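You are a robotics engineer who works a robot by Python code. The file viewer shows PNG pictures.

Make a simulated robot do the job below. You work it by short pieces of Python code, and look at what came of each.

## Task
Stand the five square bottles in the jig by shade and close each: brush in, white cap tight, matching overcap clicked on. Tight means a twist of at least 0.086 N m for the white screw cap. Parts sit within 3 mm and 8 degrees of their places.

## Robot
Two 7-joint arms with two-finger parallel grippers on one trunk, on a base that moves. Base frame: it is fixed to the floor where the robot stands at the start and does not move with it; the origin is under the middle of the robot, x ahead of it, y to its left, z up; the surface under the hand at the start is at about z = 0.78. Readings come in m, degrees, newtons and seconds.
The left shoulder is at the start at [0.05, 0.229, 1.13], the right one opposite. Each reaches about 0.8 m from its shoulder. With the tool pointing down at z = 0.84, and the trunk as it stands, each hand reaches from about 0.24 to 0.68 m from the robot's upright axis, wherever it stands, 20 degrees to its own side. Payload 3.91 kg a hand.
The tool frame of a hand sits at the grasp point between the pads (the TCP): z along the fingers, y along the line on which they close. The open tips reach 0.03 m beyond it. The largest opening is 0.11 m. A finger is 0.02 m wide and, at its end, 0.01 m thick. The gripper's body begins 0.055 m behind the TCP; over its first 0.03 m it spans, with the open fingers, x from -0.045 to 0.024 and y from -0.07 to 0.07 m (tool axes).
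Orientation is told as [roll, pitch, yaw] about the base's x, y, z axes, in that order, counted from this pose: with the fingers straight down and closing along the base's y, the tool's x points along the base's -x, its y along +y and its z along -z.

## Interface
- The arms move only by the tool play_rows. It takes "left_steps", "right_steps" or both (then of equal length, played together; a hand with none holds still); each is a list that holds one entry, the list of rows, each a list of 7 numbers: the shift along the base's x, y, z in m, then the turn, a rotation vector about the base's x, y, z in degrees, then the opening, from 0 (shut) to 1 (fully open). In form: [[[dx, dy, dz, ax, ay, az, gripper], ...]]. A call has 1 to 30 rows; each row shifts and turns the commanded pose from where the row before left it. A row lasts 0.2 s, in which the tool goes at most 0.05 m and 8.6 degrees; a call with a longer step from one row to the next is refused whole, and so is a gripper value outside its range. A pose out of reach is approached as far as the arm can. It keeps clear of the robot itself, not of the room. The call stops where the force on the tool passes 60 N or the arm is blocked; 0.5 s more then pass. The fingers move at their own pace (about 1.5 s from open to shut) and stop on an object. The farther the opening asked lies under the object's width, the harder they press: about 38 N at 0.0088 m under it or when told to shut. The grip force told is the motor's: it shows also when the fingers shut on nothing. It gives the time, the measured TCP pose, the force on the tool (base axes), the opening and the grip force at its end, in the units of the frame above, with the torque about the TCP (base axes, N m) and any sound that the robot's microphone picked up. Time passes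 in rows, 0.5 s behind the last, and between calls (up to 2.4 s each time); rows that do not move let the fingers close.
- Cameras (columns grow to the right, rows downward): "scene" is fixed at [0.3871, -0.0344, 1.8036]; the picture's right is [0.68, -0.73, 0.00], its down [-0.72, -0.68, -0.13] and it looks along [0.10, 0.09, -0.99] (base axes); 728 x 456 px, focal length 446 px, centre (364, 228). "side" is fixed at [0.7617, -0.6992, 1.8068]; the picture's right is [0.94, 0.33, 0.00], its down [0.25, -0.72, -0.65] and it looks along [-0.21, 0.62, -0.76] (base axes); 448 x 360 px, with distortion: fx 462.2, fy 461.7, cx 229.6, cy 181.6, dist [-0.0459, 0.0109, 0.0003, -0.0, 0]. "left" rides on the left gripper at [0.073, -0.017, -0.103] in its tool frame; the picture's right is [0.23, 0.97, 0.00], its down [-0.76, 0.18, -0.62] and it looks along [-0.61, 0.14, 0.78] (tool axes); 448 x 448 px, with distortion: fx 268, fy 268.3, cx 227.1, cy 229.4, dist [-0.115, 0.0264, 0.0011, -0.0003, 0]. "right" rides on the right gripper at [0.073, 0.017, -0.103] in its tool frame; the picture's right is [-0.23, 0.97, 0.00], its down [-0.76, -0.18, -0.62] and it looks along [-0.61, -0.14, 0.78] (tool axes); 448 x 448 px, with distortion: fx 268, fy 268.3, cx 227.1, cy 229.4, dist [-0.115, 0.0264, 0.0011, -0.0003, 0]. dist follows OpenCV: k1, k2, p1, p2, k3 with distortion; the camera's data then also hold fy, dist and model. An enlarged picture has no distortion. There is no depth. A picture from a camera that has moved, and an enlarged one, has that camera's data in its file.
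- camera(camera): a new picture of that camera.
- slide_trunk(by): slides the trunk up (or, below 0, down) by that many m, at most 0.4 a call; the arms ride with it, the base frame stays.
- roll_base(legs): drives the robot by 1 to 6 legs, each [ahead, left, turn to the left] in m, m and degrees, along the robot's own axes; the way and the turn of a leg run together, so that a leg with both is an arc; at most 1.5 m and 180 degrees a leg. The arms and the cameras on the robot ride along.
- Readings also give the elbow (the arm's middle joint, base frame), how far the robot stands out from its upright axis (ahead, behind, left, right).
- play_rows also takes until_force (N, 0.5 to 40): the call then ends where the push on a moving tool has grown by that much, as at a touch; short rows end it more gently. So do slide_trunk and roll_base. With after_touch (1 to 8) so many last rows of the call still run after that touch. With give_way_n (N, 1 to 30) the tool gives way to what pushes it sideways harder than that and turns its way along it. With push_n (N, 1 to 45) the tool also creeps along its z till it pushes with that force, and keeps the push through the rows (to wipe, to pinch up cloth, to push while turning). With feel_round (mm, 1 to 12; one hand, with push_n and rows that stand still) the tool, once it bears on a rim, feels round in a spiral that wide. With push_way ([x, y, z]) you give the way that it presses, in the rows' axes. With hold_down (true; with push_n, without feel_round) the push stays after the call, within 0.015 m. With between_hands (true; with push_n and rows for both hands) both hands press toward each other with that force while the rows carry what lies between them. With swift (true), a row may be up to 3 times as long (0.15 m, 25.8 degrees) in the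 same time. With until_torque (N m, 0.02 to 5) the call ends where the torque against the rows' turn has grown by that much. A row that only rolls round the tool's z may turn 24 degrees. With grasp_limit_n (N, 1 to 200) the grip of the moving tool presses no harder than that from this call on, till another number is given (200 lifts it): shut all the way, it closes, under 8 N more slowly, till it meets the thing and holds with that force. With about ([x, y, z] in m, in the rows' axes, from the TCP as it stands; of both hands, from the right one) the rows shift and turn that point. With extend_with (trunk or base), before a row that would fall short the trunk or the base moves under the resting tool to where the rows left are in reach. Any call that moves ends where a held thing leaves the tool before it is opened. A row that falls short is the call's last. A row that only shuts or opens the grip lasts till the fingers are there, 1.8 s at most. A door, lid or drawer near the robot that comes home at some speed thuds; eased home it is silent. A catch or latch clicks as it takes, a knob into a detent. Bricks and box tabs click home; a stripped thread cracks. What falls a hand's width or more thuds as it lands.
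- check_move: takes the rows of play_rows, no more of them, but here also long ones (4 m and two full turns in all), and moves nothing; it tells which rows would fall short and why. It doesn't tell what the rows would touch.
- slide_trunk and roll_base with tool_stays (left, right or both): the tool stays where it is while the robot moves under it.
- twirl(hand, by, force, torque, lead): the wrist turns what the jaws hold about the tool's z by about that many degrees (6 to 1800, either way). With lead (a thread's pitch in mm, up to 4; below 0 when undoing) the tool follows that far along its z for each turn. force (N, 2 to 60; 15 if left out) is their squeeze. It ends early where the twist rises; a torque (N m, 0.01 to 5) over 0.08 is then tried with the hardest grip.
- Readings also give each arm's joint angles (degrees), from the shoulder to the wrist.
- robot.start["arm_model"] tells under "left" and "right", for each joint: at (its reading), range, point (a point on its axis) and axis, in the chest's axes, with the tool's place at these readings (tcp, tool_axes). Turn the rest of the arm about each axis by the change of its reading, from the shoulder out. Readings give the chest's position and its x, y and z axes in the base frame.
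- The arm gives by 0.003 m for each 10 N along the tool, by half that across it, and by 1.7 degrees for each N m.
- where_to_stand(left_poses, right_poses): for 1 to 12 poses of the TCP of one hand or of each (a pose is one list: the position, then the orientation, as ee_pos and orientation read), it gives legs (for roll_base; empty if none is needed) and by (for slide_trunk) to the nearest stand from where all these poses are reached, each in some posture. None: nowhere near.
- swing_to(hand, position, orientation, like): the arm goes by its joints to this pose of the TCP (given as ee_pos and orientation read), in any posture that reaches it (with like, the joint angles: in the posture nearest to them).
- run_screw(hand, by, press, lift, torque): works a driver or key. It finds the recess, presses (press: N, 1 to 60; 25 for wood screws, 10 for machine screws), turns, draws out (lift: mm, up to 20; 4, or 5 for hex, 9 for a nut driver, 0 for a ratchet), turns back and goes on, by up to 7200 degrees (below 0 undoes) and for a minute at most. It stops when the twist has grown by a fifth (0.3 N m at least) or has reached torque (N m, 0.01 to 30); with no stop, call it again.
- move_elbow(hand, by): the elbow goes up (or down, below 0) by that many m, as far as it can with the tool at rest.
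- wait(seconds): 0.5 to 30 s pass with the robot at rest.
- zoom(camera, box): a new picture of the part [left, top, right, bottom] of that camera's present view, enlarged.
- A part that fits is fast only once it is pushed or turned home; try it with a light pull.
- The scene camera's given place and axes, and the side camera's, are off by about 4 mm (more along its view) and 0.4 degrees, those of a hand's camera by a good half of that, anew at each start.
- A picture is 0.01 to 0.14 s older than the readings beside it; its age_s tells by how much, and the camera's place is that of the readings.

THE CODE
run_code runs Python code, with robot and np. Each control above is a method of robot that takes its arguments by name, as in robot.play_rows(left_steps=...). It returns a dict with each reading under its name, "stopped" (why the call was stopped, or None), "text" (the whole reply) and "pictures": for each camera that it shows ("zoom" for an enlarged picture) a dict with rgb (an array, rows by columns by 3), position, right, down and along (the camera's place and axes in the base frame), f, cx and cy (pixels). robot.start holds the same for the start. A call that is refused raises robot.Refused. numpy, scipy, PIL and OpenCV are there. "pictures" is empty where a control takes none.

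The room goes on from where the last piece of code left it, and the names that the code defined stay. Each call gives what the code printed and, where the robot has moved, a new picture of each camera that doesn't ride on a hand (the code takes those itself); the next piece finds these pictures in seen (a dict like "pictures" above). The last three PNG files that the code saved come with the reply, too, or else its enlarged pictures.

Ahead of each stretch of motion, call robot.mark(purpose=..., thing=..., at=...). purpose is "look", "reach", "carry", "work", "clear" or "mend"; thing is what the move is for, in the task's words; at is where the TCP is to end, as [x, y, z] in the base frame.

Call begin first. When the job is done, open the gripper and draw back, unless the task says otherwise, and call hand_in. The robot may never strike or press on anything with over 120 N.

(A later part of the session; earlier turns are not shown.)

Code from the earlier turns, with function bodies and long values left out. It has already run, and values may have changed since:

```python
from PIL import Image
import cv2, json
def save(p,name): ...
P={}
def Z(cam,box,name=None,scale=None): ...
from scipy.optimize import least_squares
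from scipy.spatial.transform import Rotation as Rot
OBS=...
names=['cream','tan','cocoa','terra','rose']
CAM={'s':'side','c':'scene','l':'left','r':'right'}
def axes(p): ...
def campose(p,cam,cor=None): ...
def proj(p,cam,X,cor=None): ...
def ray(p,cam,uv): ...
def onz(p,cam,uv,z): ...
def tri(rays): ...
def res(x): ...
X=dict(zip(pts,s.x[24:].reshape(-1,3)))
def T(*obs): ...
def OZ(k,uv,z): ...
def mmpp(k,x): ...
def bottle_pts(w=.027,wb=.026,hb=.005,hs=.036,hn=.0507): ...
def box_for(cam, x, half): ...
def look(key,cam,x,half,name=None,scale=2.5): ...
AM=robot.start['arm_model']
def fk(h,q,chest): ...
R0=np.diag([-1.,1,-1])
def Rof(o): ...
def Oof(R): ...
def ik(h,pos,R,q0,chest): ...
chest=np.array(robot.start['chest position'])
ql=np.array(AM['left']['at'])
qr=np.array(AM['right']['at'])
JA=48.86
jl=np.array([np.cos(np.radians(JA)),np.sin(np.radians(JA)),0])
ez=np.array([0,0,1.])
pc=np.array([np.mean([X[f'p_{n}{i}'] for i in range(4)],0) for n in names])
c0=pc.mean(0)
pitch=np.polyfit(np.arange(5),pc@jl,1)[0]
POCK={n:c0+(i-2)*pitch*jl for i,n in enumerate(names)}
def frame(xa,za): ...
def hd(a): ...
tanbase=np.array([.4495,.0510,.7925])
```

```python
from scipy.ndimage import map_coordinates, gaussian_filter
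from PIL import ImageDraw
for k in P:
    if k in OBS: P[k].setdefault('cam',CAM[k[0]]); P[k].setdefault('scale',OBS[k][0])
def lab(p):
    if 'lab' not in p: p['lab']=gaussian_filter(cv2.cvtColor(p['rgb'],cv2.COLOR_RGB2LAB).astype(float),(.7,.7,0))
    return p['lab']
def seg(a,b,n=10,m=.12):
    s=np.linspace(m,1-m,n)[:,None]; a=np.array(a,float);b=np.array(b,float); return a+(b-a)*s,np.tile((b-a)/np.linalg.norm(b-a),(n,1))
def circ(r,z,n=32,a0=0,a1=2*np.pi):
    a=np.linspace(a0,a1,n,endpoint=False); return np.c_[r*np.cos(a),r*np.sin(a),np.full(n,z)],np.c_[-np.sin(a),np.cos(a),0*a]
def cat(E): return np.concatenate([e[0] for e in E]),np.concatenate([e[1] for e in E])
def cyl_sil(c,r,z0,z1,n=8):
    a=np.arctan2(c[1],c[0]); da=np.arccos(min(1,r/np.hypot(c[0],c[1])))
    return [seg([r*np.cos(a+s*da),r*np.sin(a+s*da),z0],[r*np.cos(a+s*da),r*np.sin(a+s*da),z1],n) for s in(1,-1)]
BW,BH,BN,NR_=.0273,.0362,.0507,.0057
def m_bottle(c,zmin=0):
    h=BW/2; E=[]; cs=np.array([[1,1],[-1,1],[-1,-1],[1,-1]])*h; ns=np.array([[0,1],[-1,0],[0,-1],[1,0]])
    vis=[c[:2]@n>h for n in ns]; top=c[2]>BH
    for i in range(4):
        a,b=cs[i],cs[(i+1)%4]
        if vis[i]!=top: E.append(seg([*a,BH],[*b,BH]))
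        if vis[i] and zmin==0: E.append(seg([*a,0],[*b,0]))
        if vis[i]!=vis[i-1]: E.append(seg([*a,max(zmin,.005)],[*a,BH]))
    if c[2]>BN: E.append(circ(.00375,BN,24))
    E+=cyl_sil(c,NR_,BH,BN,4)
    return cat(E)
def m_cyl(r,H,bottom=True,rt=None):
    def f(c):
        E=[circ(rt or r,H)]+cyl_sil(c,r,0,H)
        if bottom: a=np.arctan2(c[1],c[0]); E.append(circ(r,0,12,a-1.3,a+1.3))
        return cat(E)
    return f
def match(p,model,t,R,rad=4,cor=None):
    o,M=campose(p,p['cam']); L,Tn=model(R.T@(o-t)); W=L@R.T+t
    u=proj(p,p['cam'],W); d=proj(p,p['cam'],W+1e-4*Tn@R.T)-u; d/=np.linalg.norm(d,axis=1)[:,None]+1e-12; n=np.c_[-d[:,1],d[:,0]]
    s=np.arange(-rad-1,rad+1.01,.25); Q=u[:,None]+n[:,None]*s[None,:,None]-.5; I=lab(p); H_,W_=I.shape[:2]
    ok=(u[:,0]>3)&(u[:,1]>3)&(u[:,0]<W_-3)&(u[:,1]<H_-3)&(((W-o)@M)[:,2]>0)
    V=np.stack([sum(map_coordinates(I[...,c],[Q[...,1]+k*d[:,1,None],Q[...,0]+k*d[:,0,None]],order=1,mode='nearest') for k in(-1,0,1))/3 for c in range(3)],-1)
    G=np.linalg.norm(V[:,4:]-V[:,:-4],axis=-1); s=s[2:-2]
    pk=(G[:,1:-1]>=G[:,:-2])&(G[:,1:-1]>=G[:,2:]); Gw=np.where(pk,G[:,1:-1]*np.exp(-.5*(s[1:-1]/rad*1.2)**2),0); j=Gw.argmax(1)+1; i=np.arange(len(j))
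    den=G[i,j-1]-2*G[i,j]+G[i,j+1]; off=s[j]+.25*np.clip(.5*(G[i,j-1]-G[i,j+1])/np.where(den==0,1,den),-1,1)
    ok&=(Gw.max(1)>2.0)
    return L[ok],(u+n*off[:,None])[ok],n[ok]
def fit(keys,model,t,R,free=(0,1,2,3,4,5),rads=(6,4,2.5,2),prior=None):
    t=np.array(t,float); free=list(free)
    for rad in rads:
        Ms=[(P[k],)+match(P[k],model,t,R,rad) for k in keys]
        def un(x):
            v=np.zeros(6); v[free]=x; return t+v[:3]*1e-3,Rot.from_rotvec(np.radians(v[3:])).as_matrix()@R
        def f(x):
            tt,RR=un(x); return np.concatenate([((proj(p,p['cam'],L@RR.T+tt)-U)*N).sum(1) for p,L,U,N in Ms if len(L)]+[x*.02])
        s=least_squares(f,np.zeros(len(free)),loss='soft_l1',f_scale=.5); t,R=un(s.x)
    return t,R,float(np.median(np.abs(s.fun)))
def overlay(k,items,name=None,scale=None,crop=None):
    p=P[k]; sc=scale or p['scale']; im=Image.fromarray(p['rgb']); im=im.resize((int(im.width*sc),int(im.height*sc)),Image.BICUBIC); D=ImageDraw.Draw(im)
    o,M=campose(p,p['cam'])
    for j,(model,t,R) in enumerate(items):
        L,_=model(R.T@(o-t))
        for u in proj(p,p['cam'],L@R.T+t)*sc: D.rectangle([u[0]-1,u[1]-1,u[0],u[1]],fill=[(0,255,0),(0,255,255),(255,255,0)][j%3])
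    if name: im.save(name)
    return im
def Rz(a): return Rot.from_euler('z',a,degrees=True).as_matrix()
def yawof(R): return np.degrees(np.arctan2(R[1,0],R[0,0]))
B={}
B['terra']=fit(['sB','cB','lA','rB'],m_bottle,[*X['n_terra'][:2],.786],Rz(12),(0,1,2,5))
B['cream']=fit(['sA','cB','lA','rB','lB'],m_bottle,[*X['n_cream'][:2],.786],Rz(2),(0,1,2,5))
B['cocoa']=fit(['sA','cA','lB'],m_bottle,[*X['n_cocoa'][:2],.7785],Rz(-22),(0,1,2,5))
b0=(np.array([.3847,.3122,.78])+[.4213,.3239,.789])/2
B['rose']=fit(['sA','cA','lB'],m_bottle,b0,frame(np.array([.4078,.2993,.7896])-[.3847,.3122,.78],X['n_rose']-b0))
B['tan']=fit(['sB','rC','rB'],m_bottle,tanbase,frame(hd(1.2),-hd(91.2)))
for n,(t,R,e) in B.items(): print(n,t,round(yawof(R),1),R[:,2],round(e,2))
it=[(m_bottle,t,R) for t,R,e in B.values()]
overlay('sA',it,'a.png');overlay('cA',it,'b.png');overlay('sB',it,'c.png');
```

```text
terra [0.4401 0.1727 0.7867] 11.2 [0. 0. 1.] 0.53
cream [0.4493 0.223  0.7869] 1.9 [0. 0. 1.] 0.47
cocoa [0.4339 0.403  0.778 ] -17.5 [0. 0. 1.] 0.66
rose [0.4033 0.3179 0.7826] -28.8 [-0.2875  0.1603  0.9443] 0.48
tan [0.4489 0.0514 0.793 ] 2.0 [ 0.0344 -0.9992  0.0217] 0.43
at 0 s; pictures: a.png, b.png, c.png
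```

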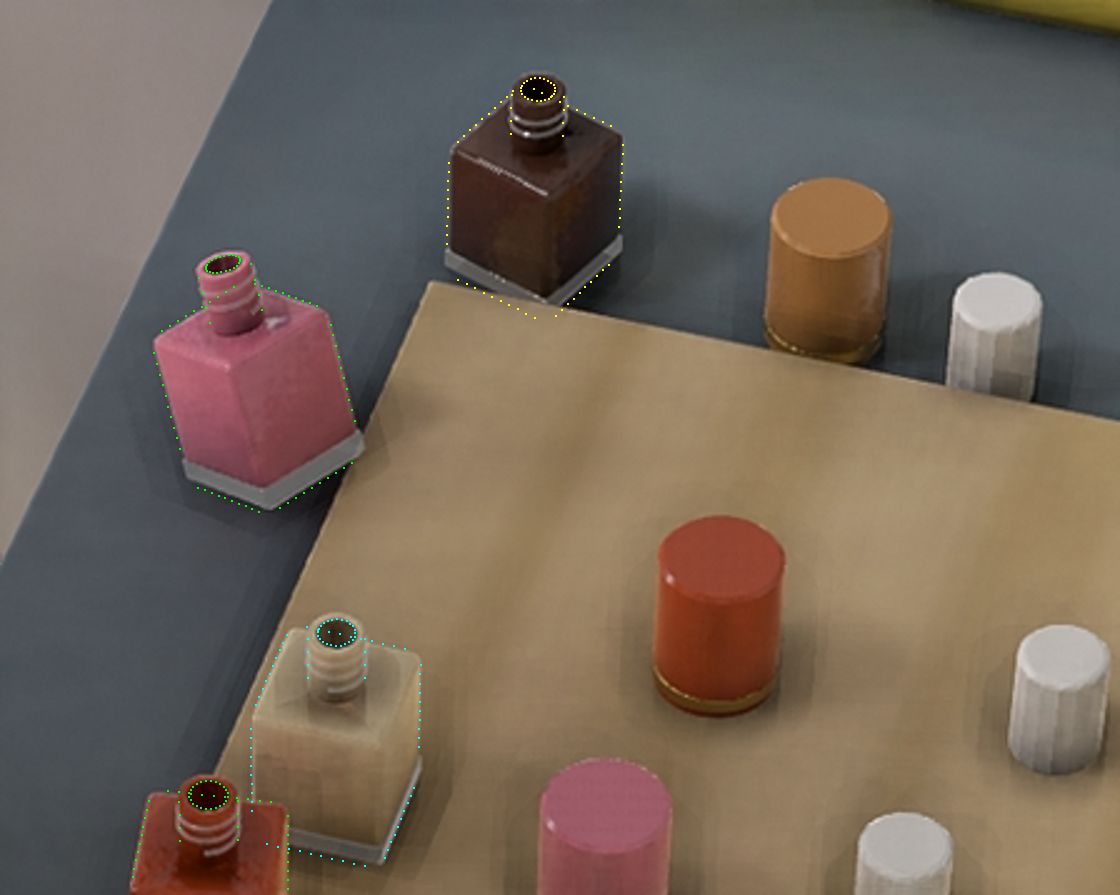

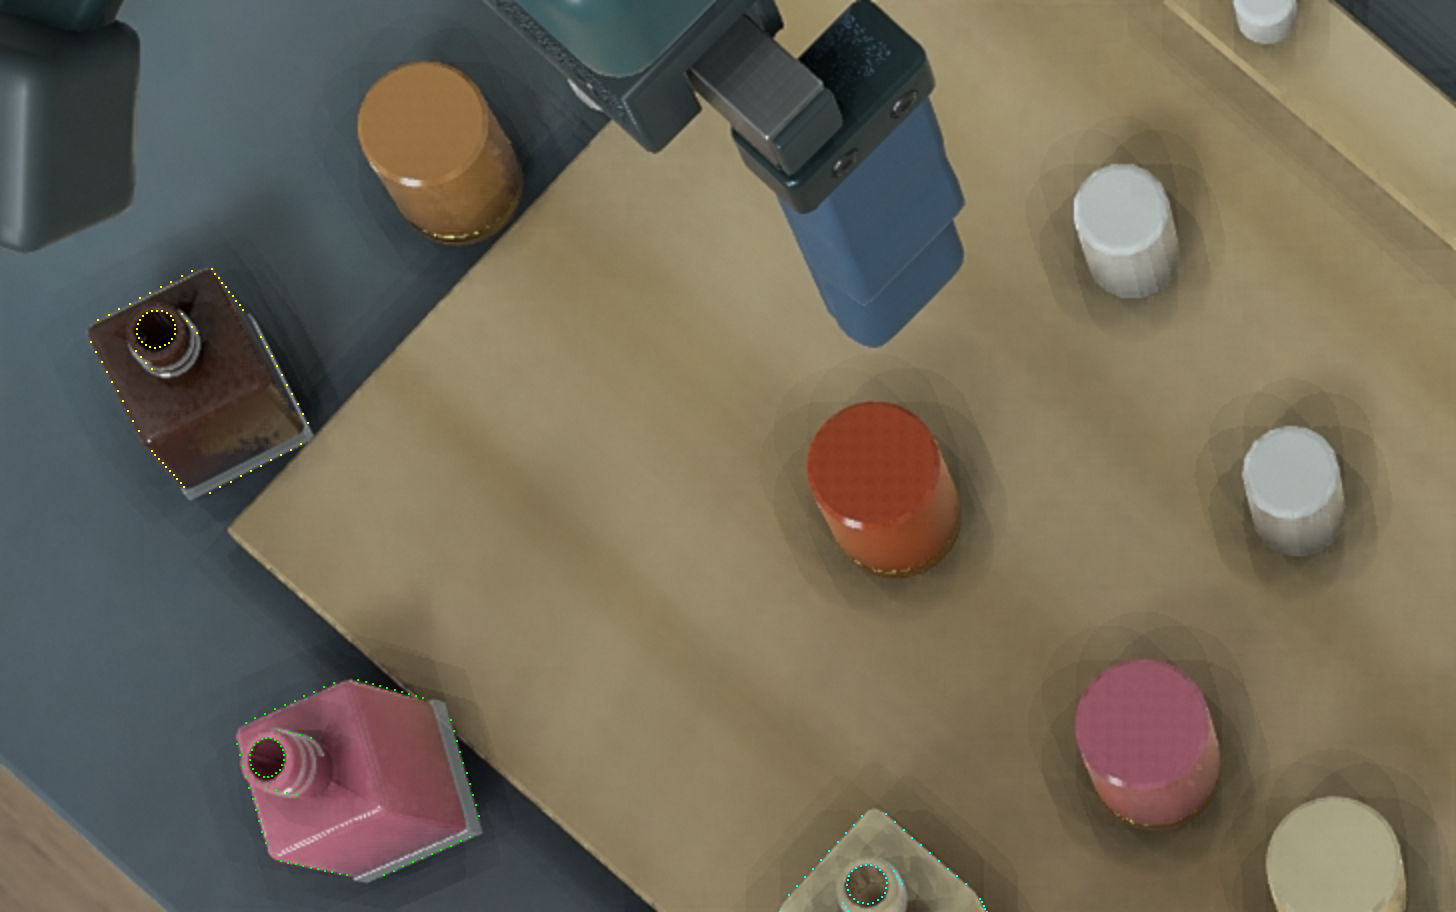

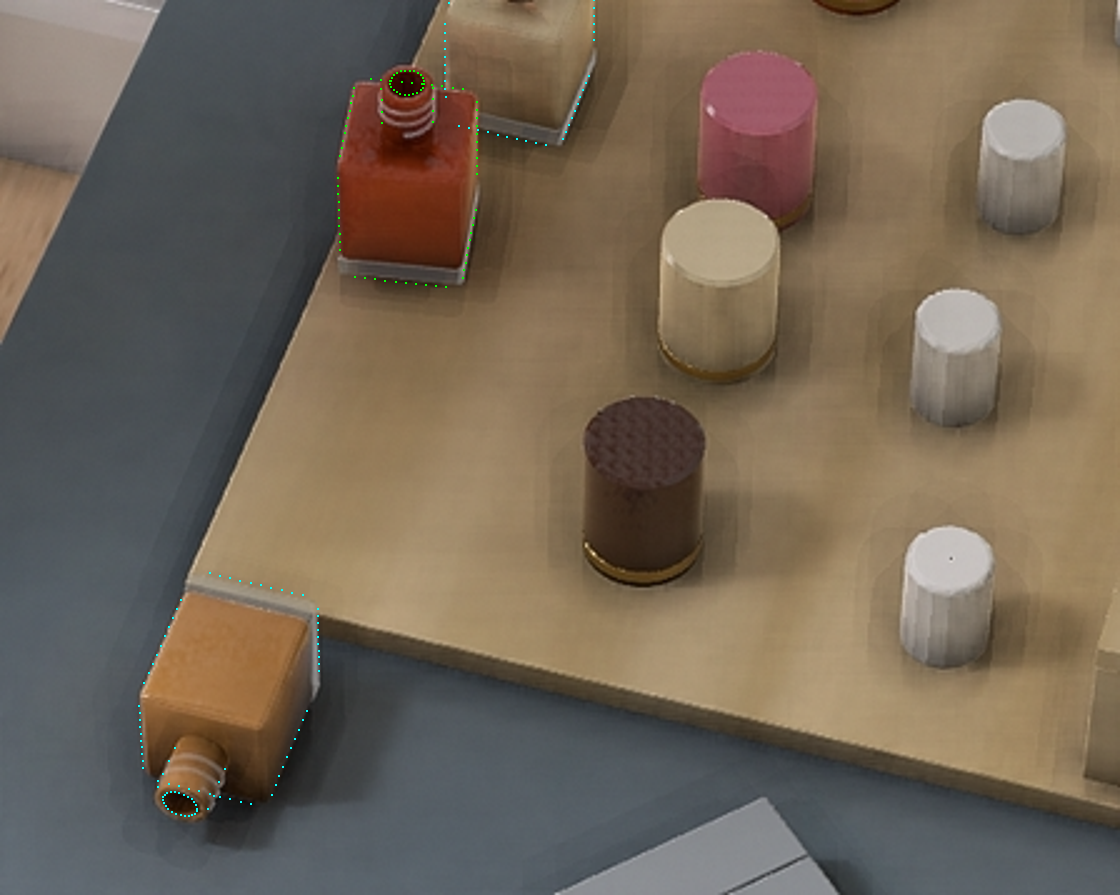

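```python
look('lC','left',[.445,.198,.81],.045,'a.png')
look('cE','scene',[.445,.198,.81],.045,'b.png',2)
look('lD','left',[.415,.36,.81],.06,'c.png')
```

```text
at 0 s; pictures: a.png, b.png, c.png
```

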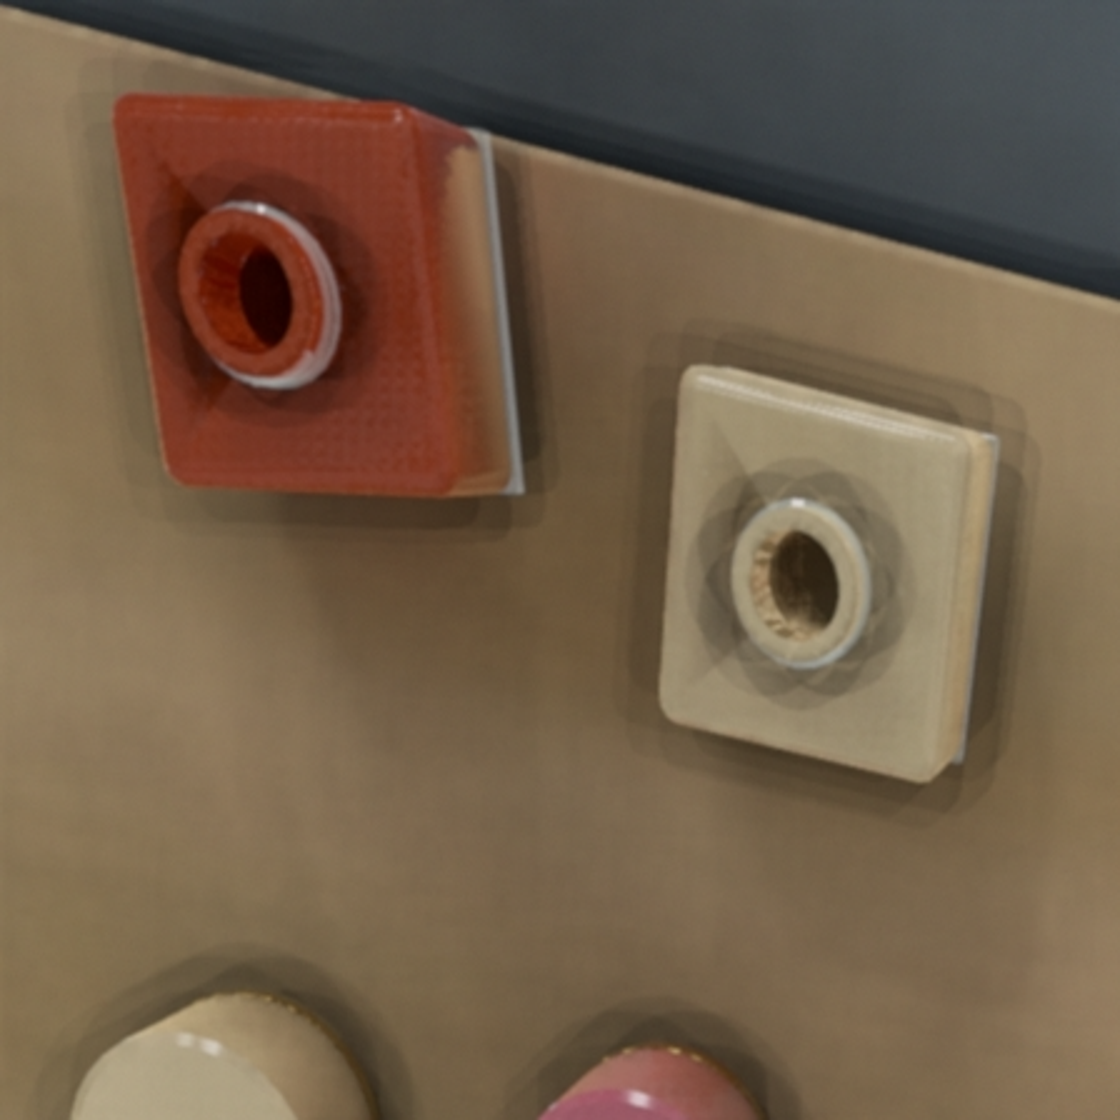

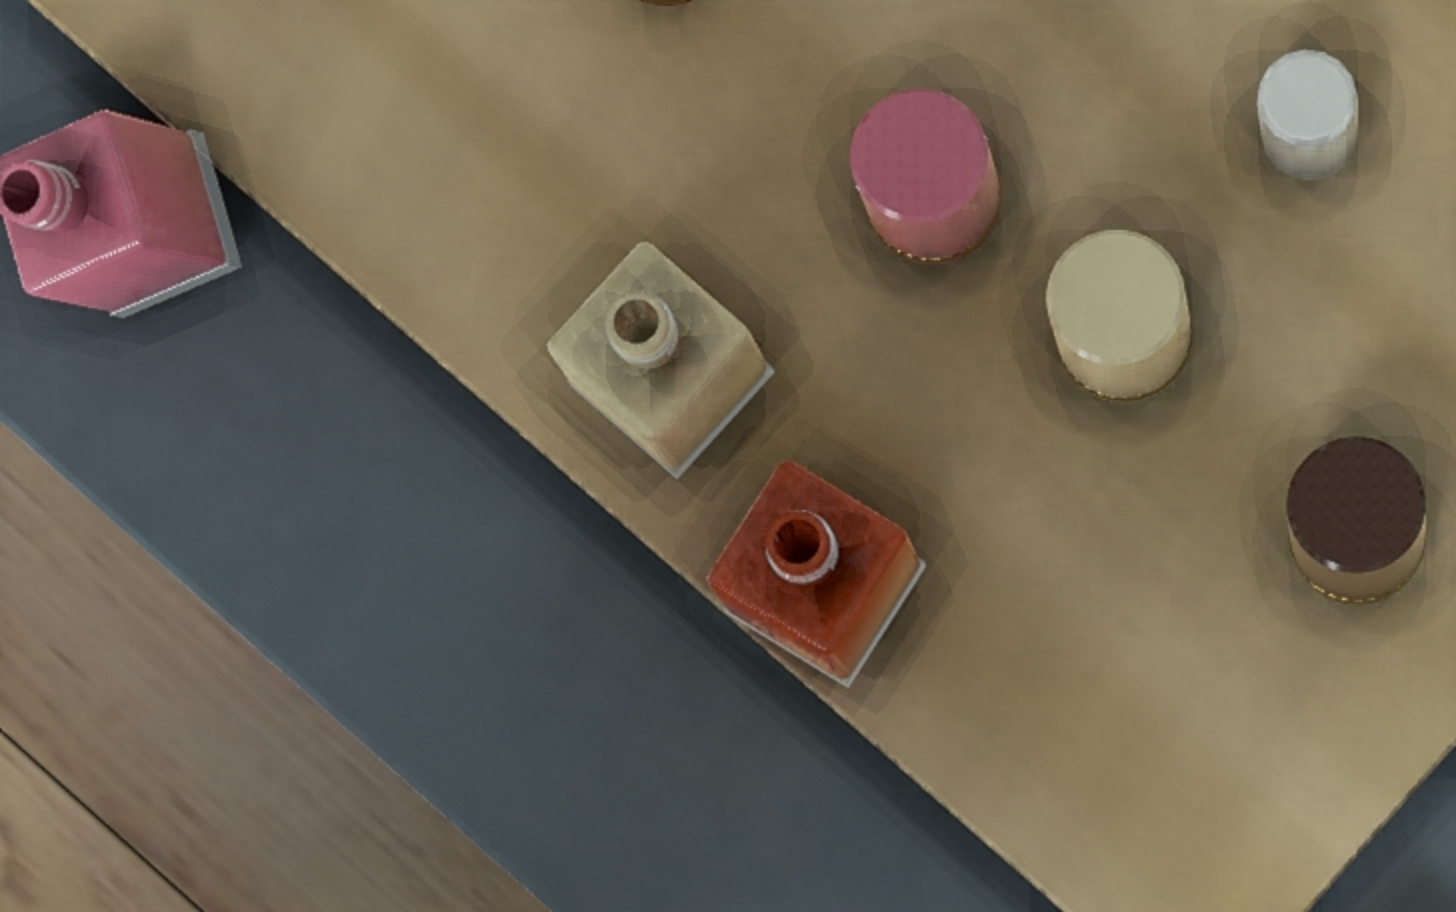

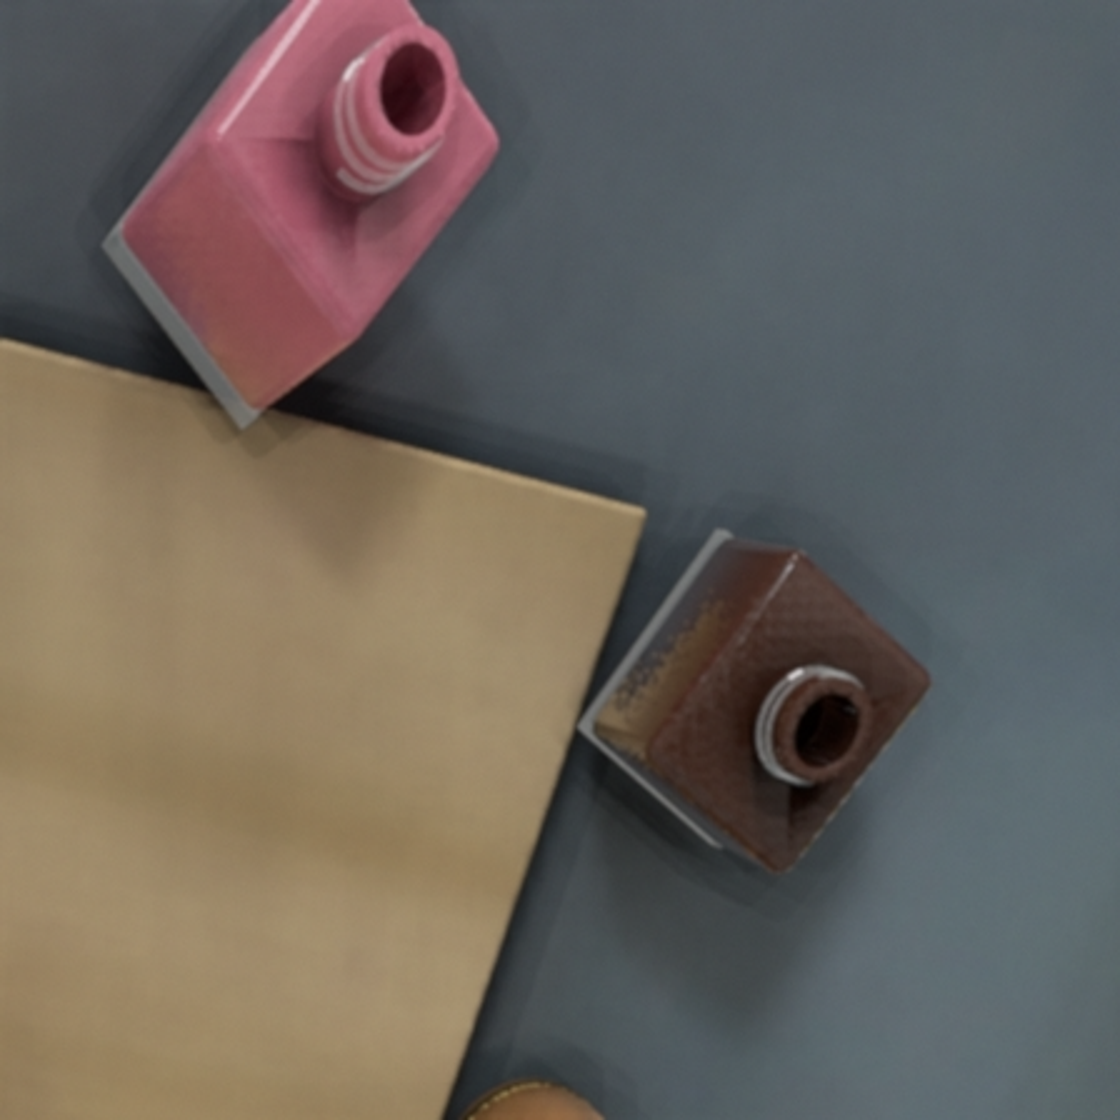

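```python
d=lambda k,a,b,z: round(np.linalg.norm(OZ(k,a,z)-OZ(k,b,z))*1000,2)
print('terra base x',d('lC',(490,128),(524,494),.7865),d('cE',(927,565),(848,688),.7865))
print('cream base x',d('lC',(999,436),(963,764),.7865),d('cE',(775,371),(677,479),.7865))
print('cocoa base',d('lD',(722,529),(578,726),.7785),d('lD',(578,726),(718,849),.7785))
def wid(k,e1,e2,z):
    a,b=OZ(k,e1[0],z),OZ(k,e1[1],z); t=(b-a)/np.linalg.norm(b-a); n=np.cross(t,ez); return np.round([abs((OZ(k,u,z)-a)@n)*1000 for u in e2],2), round(np.degrees(np.arctan2(t[1],t[0])),1)
print('terra top',wid('lC',[(116,130),(163,455)],[(418,150),(455,460)],.821),wid('lC',[(140,93),(390,101)],[(195,486),(430,496)],.821))
print('cream top',wid('lC',[(678,400),(659,690)],[(969,470),(938,750)],.821),wid('lC',[(710,365),(950,428)],[(690,727),(910,780)],.821))
print('cocoa top',wid('lD',[(785,565),(652,740)],[(925,697),(795,860)],.813),wid('lD',[(810,558),(922,668)],[(660,770),(765,863)],.813))
```

```text
terra base x 28.58 28.26
cream base x 28.57 28.29
cocoa base 28.43 29.25
terra top (array([27.27, 27.85]), np.float64(11.3)) (array([27.95, 28.17]), np.float64(102.1))
cream top (array([27.76, 27.79]), np.float64(1.9)) (array([28.34, 28.22]), np.float64(91.8))
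cocoa top (array([26.98, 27.26]), np.float64(-20.7)) (array([27.79, 27.57]), np.float64(70.1))
at 0 s; pictures: none, as the robot has not moved
```

```python
from scipy.spatial.transform import Slerp
ST=robot.start; GR={'left':1.,'right':1.}; LOG=[]
def upd(r):
    global ST
    ST=r; LOG.append({k:v for k,v in r.items() if k!='pictures'}); return r
def pose(h): return np.array(ST[h+'_ee_pos']),Rof(ST[h+'_orientation'])
def show(h,r=None):
    r=r or ST; print(h,'t',r['time'],np.array(r[h+'_ee_pos']),r[h+'_orientation'],'F',r[h+'_wrist_force'],'M',r[h+'_moment'],'w',r[h+'_gripper_width'],r[h+'_gripper_force'],'q',np.round(r[h+'_joint angles']).astype(int),'stop:',r['stopped'])
def dense(W,blend):
    W=[np.array(w,float) for w in W]; out=[W[0]]
    for i in range(1,len(W)-1):
        a,b,c=W[i-1],W[i],W[i+1]; la,lc=np.linalg.norm(b-a),np.linalg.norm(c-b)
        ra=min(blend,la*(.5 if i>1 else .6)); rc=min(blend,lc*(.5 if i<len(W)-2 else .6))
        p,q=b+(a-b)/la*ra,b+(c-b)/lc*rc
        out+=[(1-s)**2*p+2*s*(1-s)*b+s*s*q for s in np.linspace(0,1,16)]
    out.append(W[-1]); out=np.array(out); s=np.r_[0,np.cumsum(np.linalg.norm(np.diff(out,axis=0),axis=1)+1e-9)]
    u=np.linspace(0,1,401); return np.stack([np.interp(u*s[-1],s,out[:,i]) for i in range(3)],1),u
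def plan(h,W,Rs=None,grip=None,rspan=(0,1),gspan=(0,.7),v=.04,w=8.,blend=.04,n=None,start=None):
    p0,Ra=start or pose(h); pts,u=dense([p0]+list(W),blend)
    if Rs is None: Rs=[Ra]
    if not isinstance(Rs,list): Rs=[Rs]
    Rl=Rot.from_matrix([Ra]+Rs); ang=np.r_[0,np.cumsum((Rl[1:]*Rl[:-1].inv()).magnitude()+1e-9)]; sl=Slerp(ang/ang[-1],Rl)
    f=np.clip((u-rspan[0])/(rspan[1]-rspan[0]),0,1); f=.6*f+.4*f*f*(3-2*f); f=np.clip(f,0,1)
    dl=np.linalg.norm(np.diff(pts,axis=0),axis=1)/v; da=np.diff(f)*np.degrees(ang[-1])/w
    cost=np.maximum(dl,da)+1e-9; c=np.r_[0,np.cumsum(cost)]; tot=c[-1]
    N=n or max(2,int(np.ceil(tot+min(2.,tot*.6))))
    ramp=np.minimum(1,np.minimum((np.arange(N)+.8)/2.,(N-np.arange(N)-.3)/2.4)); k=np.r_[0,np.cumsum(ramp)]/ramp.sum()*tot
    uu=np.interp(k,c,u); pp=np.stack([np.interp(uu,u,pts[:,i]) for i in range(3)],1); RR=sl(np.clip(np.interp(uu,u,f),0,1))
    g0=GR[h]; g1=g0 if grip is None else grip/.11
    gg=g0+(g1-g0)*np.clip((uu-gspan[0])/(gspan[1]-gspan[0]),0,1)
    return np.c_[np.diff(pp,axis=0),np.degrees((RR[1:]*RR[:-1].inv()).as_rotvec()),np.clip(gg[1:],0,1)]
def play(left=None,right=None,check=False,**kw):
    a={}
    if left is not None: a['left_steps']=[np.array(left,float).tolist()]
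    if right is not None: a['right_steps']=[np.array(right,float).tolist()]
    if check: return robot.check_move(**a)['text']
    r=upd(robot.play_rows(**a,**kw))
    for h,x in(('left',left),('right',right)):
        if x is not None: GR[h]=float(np.array(x)[-1,6]); show(h)
    ex=[l for l in r['text'].split('\n') if not l.startswith(('time','left_','right_','trunk','robot x','stands','chest'))]
    if ex: print('  >>',' | '.join(ex))
    return r
dT=hd(91.6)*np.sqrt(.5)-ez*np.sqrt(.5); RT=frame(ez,dT); tipT=np.array([.4491,.0512,.7922])-hd(91.6)*.025-ez*.002; pT=tipT-.03*dT
rr=plan('right',[pT-dT*.13+ez*.02,pT-dT*.045],RT,.05,rspan=(0,.9),n=17)
hv=np.array([.4493,.223,.885])
rl=plan('left',[hv+ez*.06,hv],Rof([0,0,91.9]),.048,rspan=(0,.9),n=17)
print(np.abs(np.linalg.norm(rr[:,3:6],axis=1)).max(),np.abs(np.linalg.norm(rl[:,3:6],axis=1)).max())
print(play(rl,rr,check=True))
```

```text
6.7221243708908 6.315890899183989
every row is in reach
at 0 s; pictures: scene, side
```

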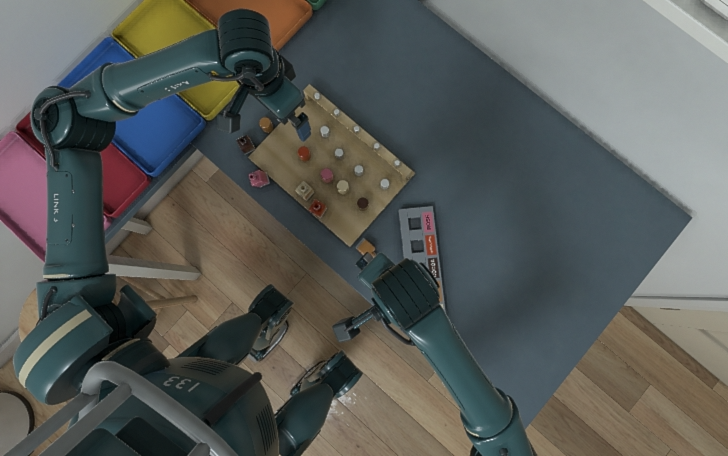

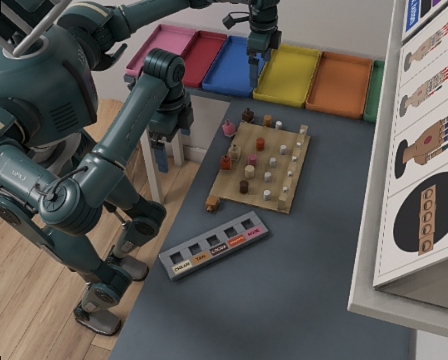

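```python
rr=plan('right',[pT-dT*.13+ez*.02,pT-dT*.045],RT,.05,rspan=(0,.9),n=15)
print(np.linalg.norm(rr[:,3:6],axis=1).max(),np.linalg.norm(rr[:,:3],axis=1).max())
robot.mark(purpose='reach',thing='tan bottle',at=pT.tolist())
play(right=rr); print(pT-dT*.045,Oof(RT),ST['chest position'],ST['robot x, y, heading'],ST['right_elbow'])
def full(key,cam,name=None,scale=2.5):
    p=Z(cam,[0,0,448,448],name,scale); p['cam']=cam; p['scale']=scale; P[key]=p; OBS.setdefault(key,(scale,{})); return p
full('r1','right','a.png'); look('r1z','right',[.449,.028,.795],.045,'b.png');
```

```text
7.7329701407546265 0.026510538270799976
right t 3.5 [ 0.4508 -0.0277  0.8411] [0.0, 44.9, -88.6] F [-0.2, -0.3, -0.1] M [0.0, 0.0, -0.02] w 0.0507 0.1 q [ 62  38 -80  96 -81  50 -47] stop: None
  >> right joints allow a turn about the tool's z of: [290.0, -120.0]
[ 0.4513 -0.0268  0.8432] [  0.   45.  -88.4] [-0.0003, 0.0002, 1.1291] [-0.0038, -0.0012, 0.0] [0.2779, -0.4014, 1.012]
at 4 s; pictures: scene, side, a.png, b.png
```

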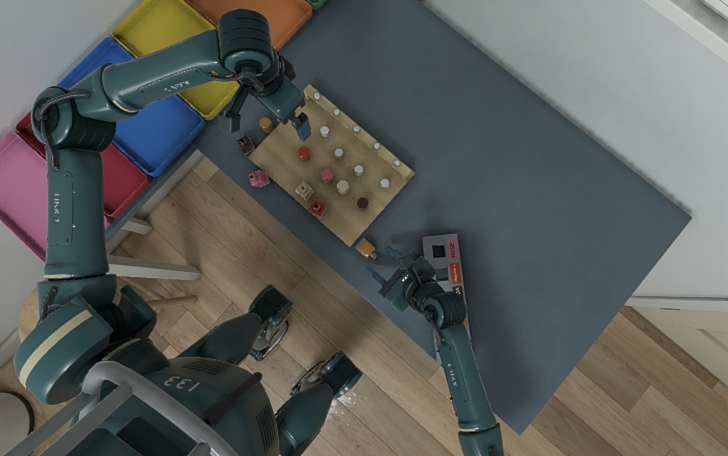

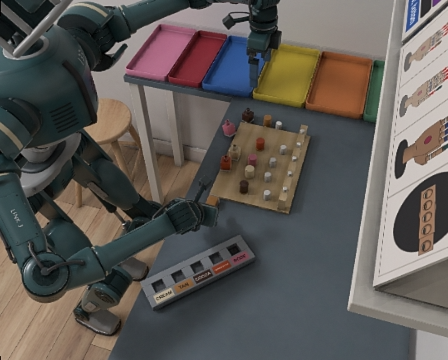

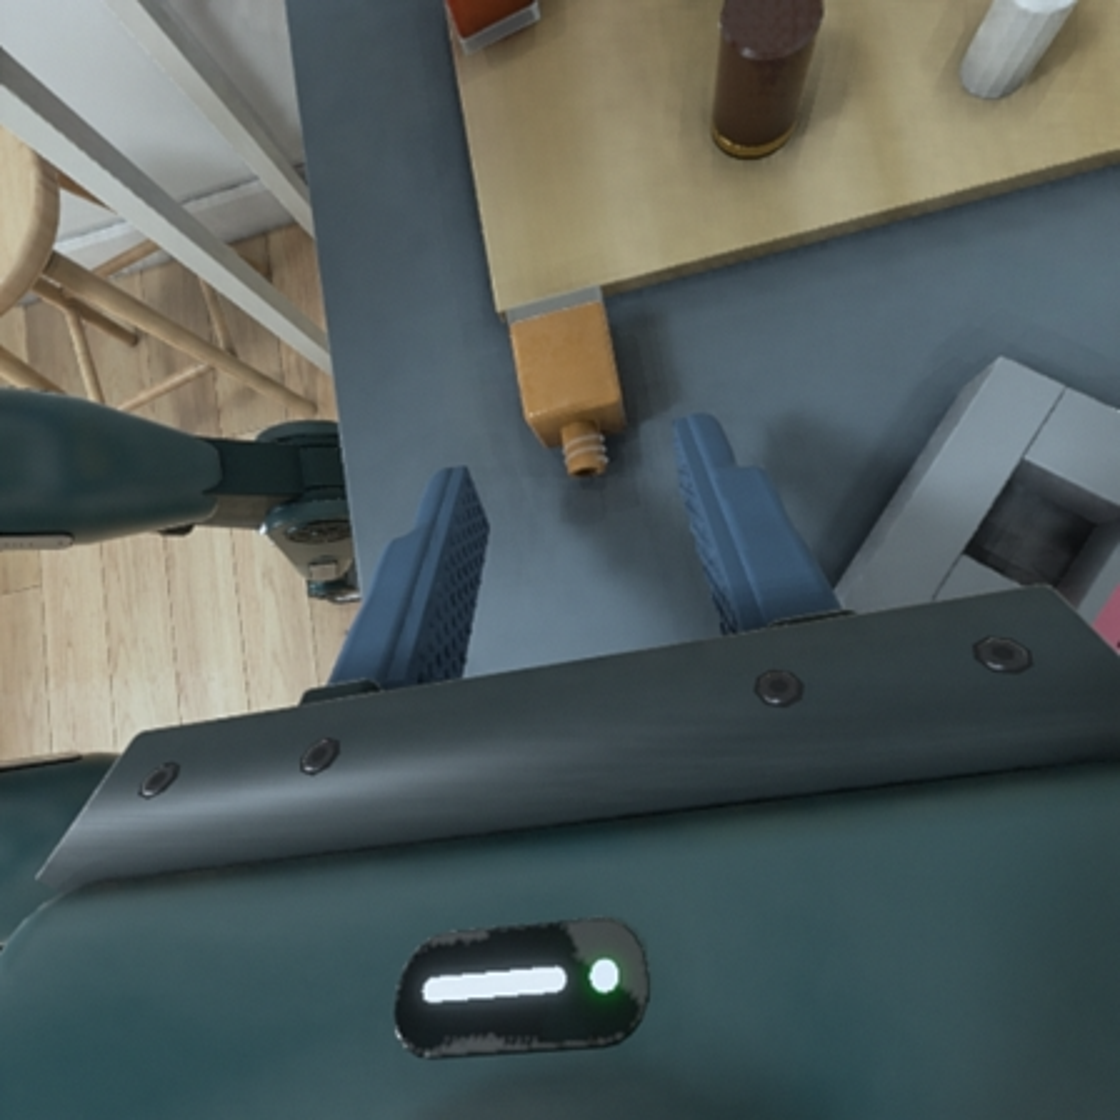

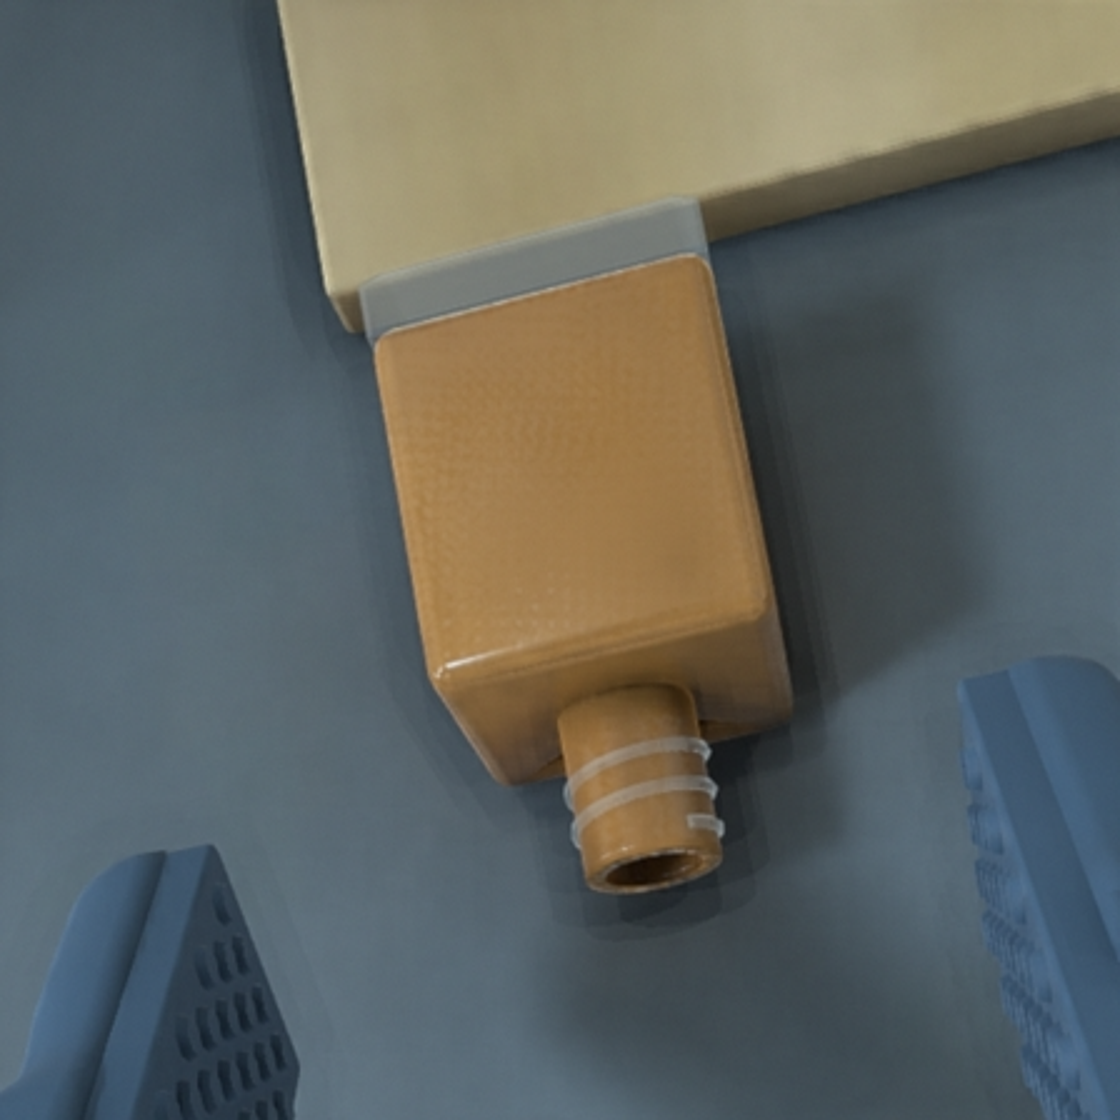

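```python
JR=Rz(JA); Jt=c0.copy()
loc=lambda x:(x-Jt)@JR
print([loc(X[k]) for k in('jA','jB','jC','jD')])
print('labels',[loc(OZ('rD',u,.801))*1000 for u in[(84,526),(488,726),(418,899),(23,709),(541,752),(913,939),(835,1099),(470,919)]])
print('labels',[loc(OZ('cD',u,.801))*1000 for u in[(741,127),(837,119),(862,321),(764,331),(767,358),(865,349),(889,553),(791,563)]])
look('s1','side',[.49,-.167,.80],.15,'a.png'); look('c1','scene',[.49,-.167,.80],.16,'b.png',2); look('s1b','side',[.52,.22,.80],.17,'c.png');
```

```text
[array([ 0.1398,  0.0318, -0.0001]), array([ 0.14 , -0.045, -0.   ]), array([-0.14  , -0.0447,  0.    ]), array([-0.14  ,  0.0315,  0.    ])]
labels [array([-127.2786,  -19.591 ,    0.0495]), array([-81.1728, -19.4639,   0.0495]), array([-81.0991, -41.7699,   0.0495]), array([-127.3424,  -41.7688,    0.0495]), array([-74.9047, -19.4217,   0.0495]), array([-29.0959, -19.6019,   0.0495]), array([-28.9169, -41.704 ,   0.0495]), array([-74.9988, -41.2108,   0.0495])]
labels [array([127.5653, -19.5216,   0.0495]), array([127.2843, -41.1569,   0.0495]), array([ 81.3285, -41.3679,   0.0495]), array([ 81.209 , -19.3716,   0.0495]), array([ 75.118 , -19.3421,   0.0495]), array([ 75.0133, -41.2938,   0.0495]), array([ 29.282 , -41.2298,   0.0495]), array([ 29.1718, -19.3889,   0.0495])]
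at 4 s; pictures: a.png, b.png, c.png
```

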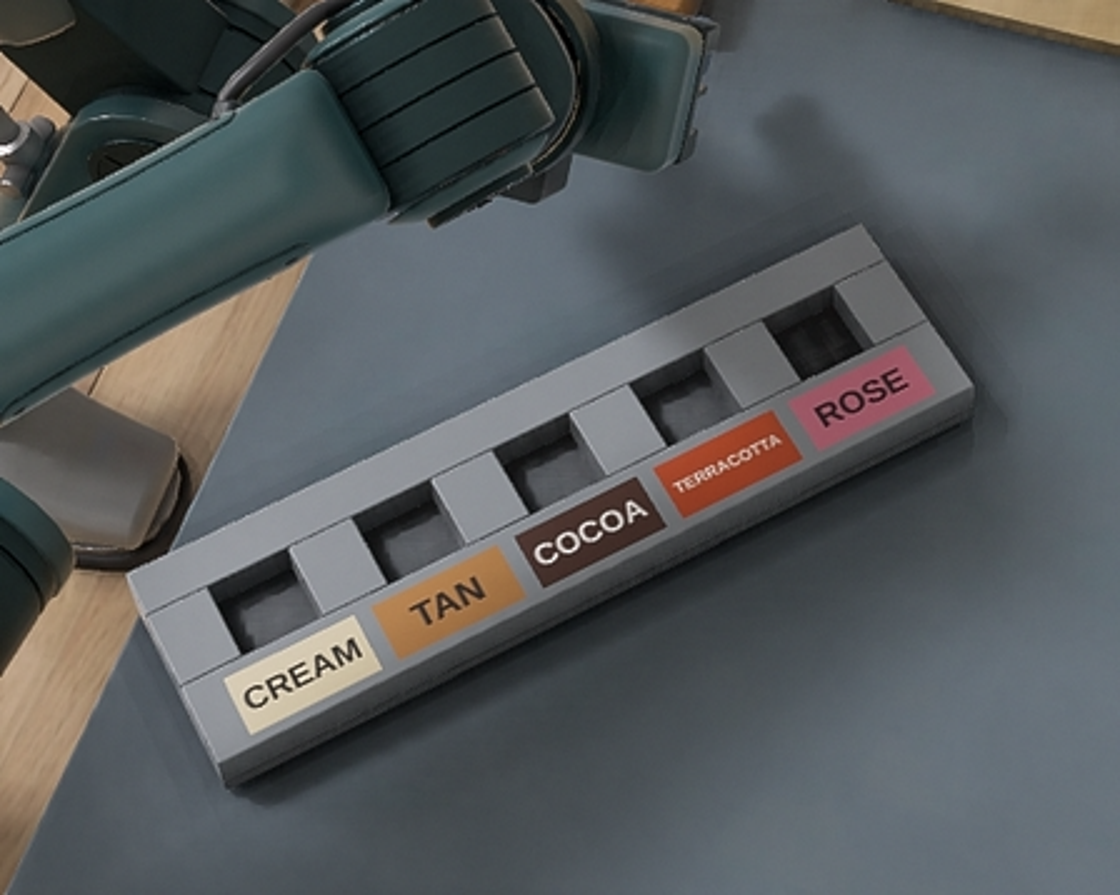

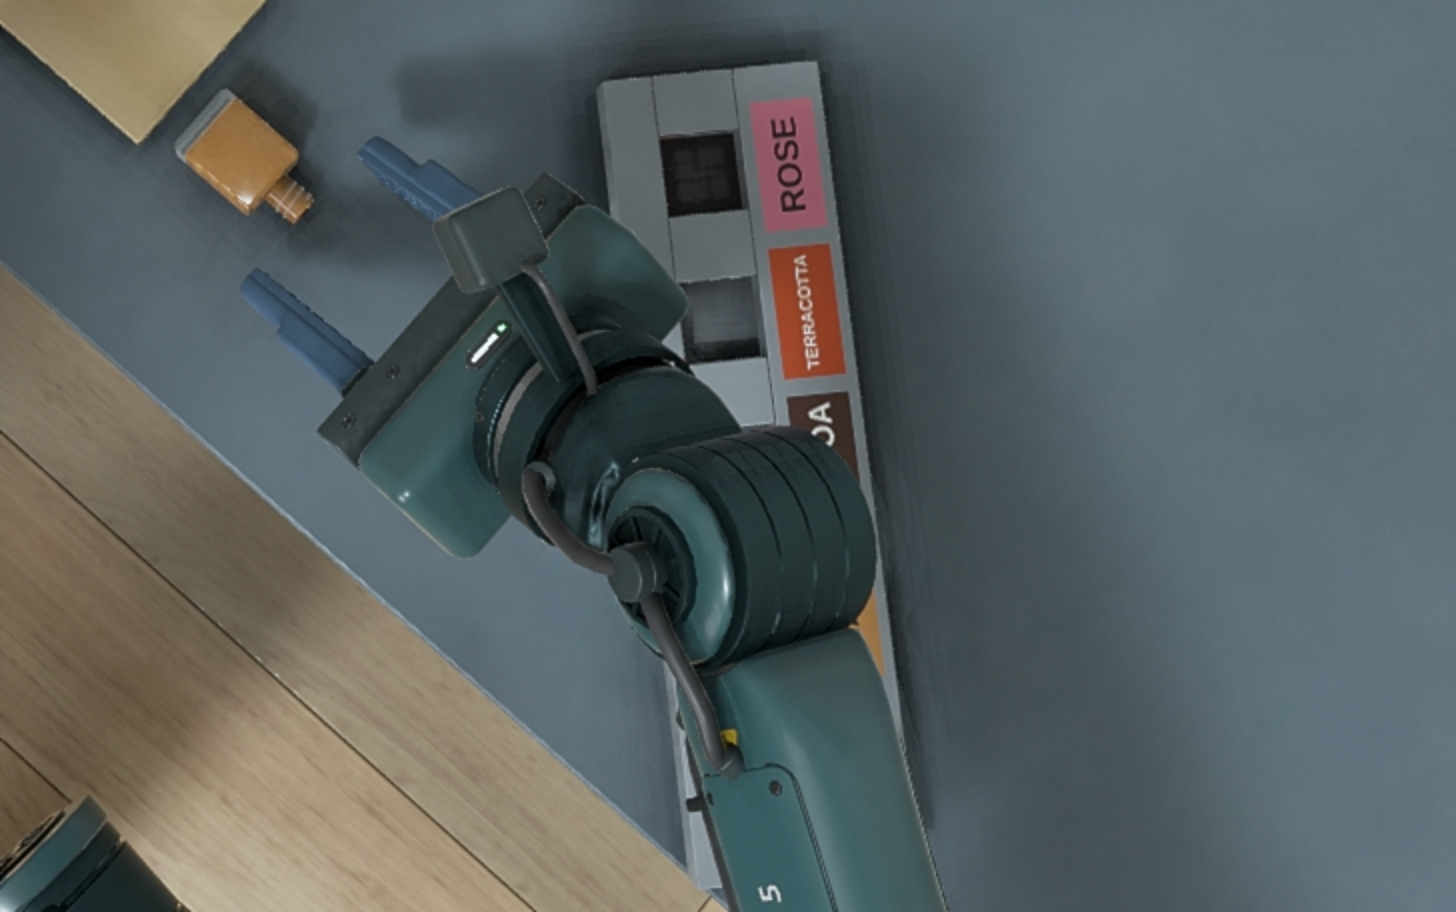

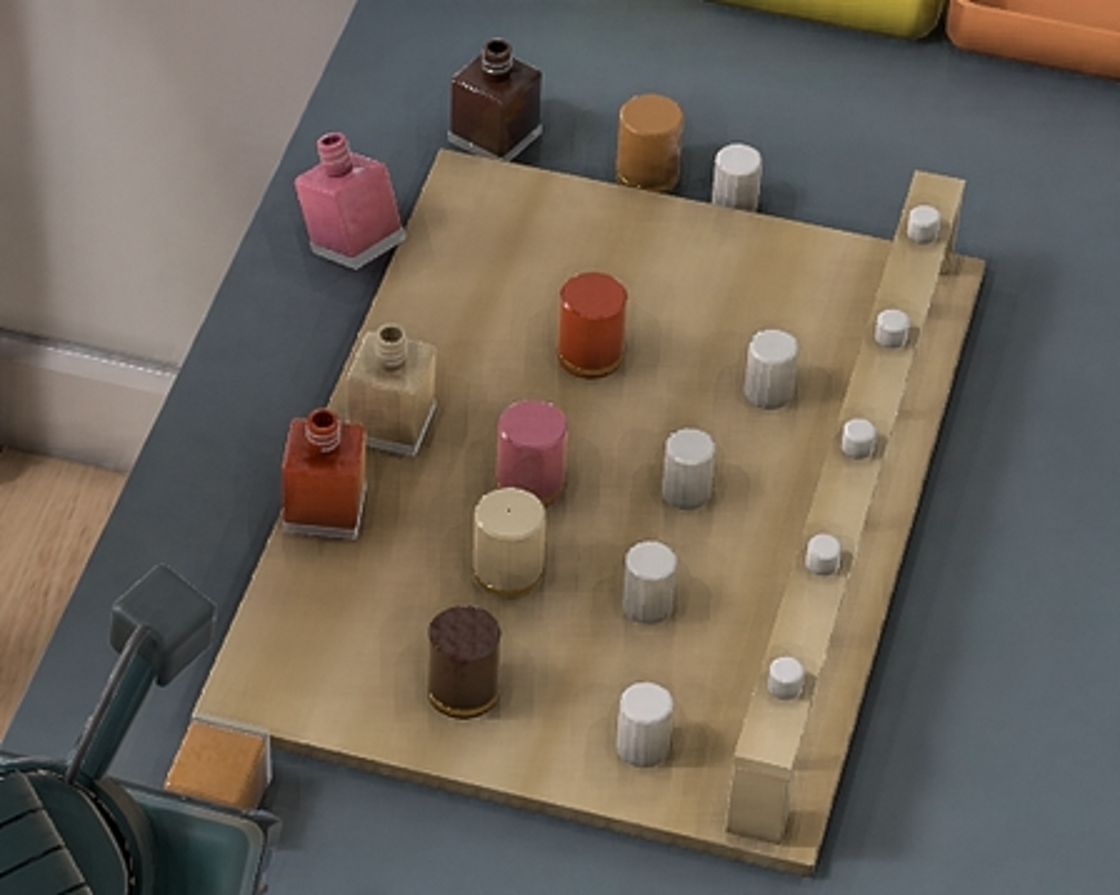

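```python
def rect(x0,x1,y0,y1,n=6,z=0): 
    c=[[x0,y0,z],[x1,y0,z],[x1,y1,z],[x0,y1,z]]; return [seg(c[i],c[(i+1)%4],n) for i in range(4)]
PITCH=.0521
def m_jig(c):
    E=[]
    for i in range(5):
        x=(i-2)*PITCH; E+=rect(x-.02305,x+.02305,-.0415,-.0195,6)
    return cat(E)
def m_jigall(c):
    E=rect(-.14,.14,-.0449,.0317,25)
    for i in range(5):
        x=(i-2)*PITCH; E+=rect(x-.02305,x+.02305,-.0415,-.0195,6)+rect(x-.01435,x+.01435,-.01435,.01435,5)
    return cat(E)
a,b=OZ('s1',(861,223),.801),OZ('s1',(222,765),.801); t1=(a+b)/2-JR@np.array([0,-.0066,0])
J1=fit(['s1','c1'],m_jig,t1,JR,(0,1,2,5)); J0=fit(['rA','sD','cD','rD','sE'],m_jig,c0,JR,(0,1,2,5))
print(J0[0],yawof(J0[1]),J0[2]);print(J1[0],yawof(J1[1]),J1[2])
m_oc=m_cyl(.013,.0345,rt=.0128); m_wc=m_cyl(.0095,.0265,rt=.0092); m_bh=m_cyl(.006,.0085,rt=.0058)
def m_board(c): return cat(rect(0,.2330,0,.3198,25,0))
it=[(m_jigall,J1[0],J1[1]),(m_bottle,*B['tan'][:2]),(m_oc,X['o_cocoa']-ez*.0345,np.eye(3)),(m_wc,X['w1']-ez*.0265,np.eye(3)),(m_bottle,*B['terra'][:2])]
overlay('r1',it,'a.png'); overlay('s1',it,'b.png')
pr,Rr=pose('right')
def ontool(k,uv,axis,val,pr,Rr):
    o,d_=ray(P[k],P[k]['cam'],np.array(uv)/P[k]['scale']); o=(o-pr)@Rr; d_=d_@Rr; return o+d_*(val-o[axis])/d_[axis]
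print([ontool('r1z',u,2,.03,pr,Rr)*1000 for u in[(214,845),(298,1065),(958,682)]])
print(ontool('r1z',(214,845),1,-.02535,pr,Rr)*1000,ontool('r1z',(958,682),1,.02535,pr,Rr)*1000)
```

```text
[ 0.4979 -0.0886  0.8016] 48.89876117885808 0.13616498948174655
[ 0.4887 -0.1761  0.8044] 48.82999778909904 0.2129652495550653
[array([ 10.253 , -24.6069,  30.    ]), array([ -8.7916, -24.6084,  30.    ]), array([10.3916, 27.6796, 30.    ])]
[  9.1174 -25.35    32.3951] [23.8198 25.35    1.615 ]
at 4 s; pictures: a.png, b.png
```

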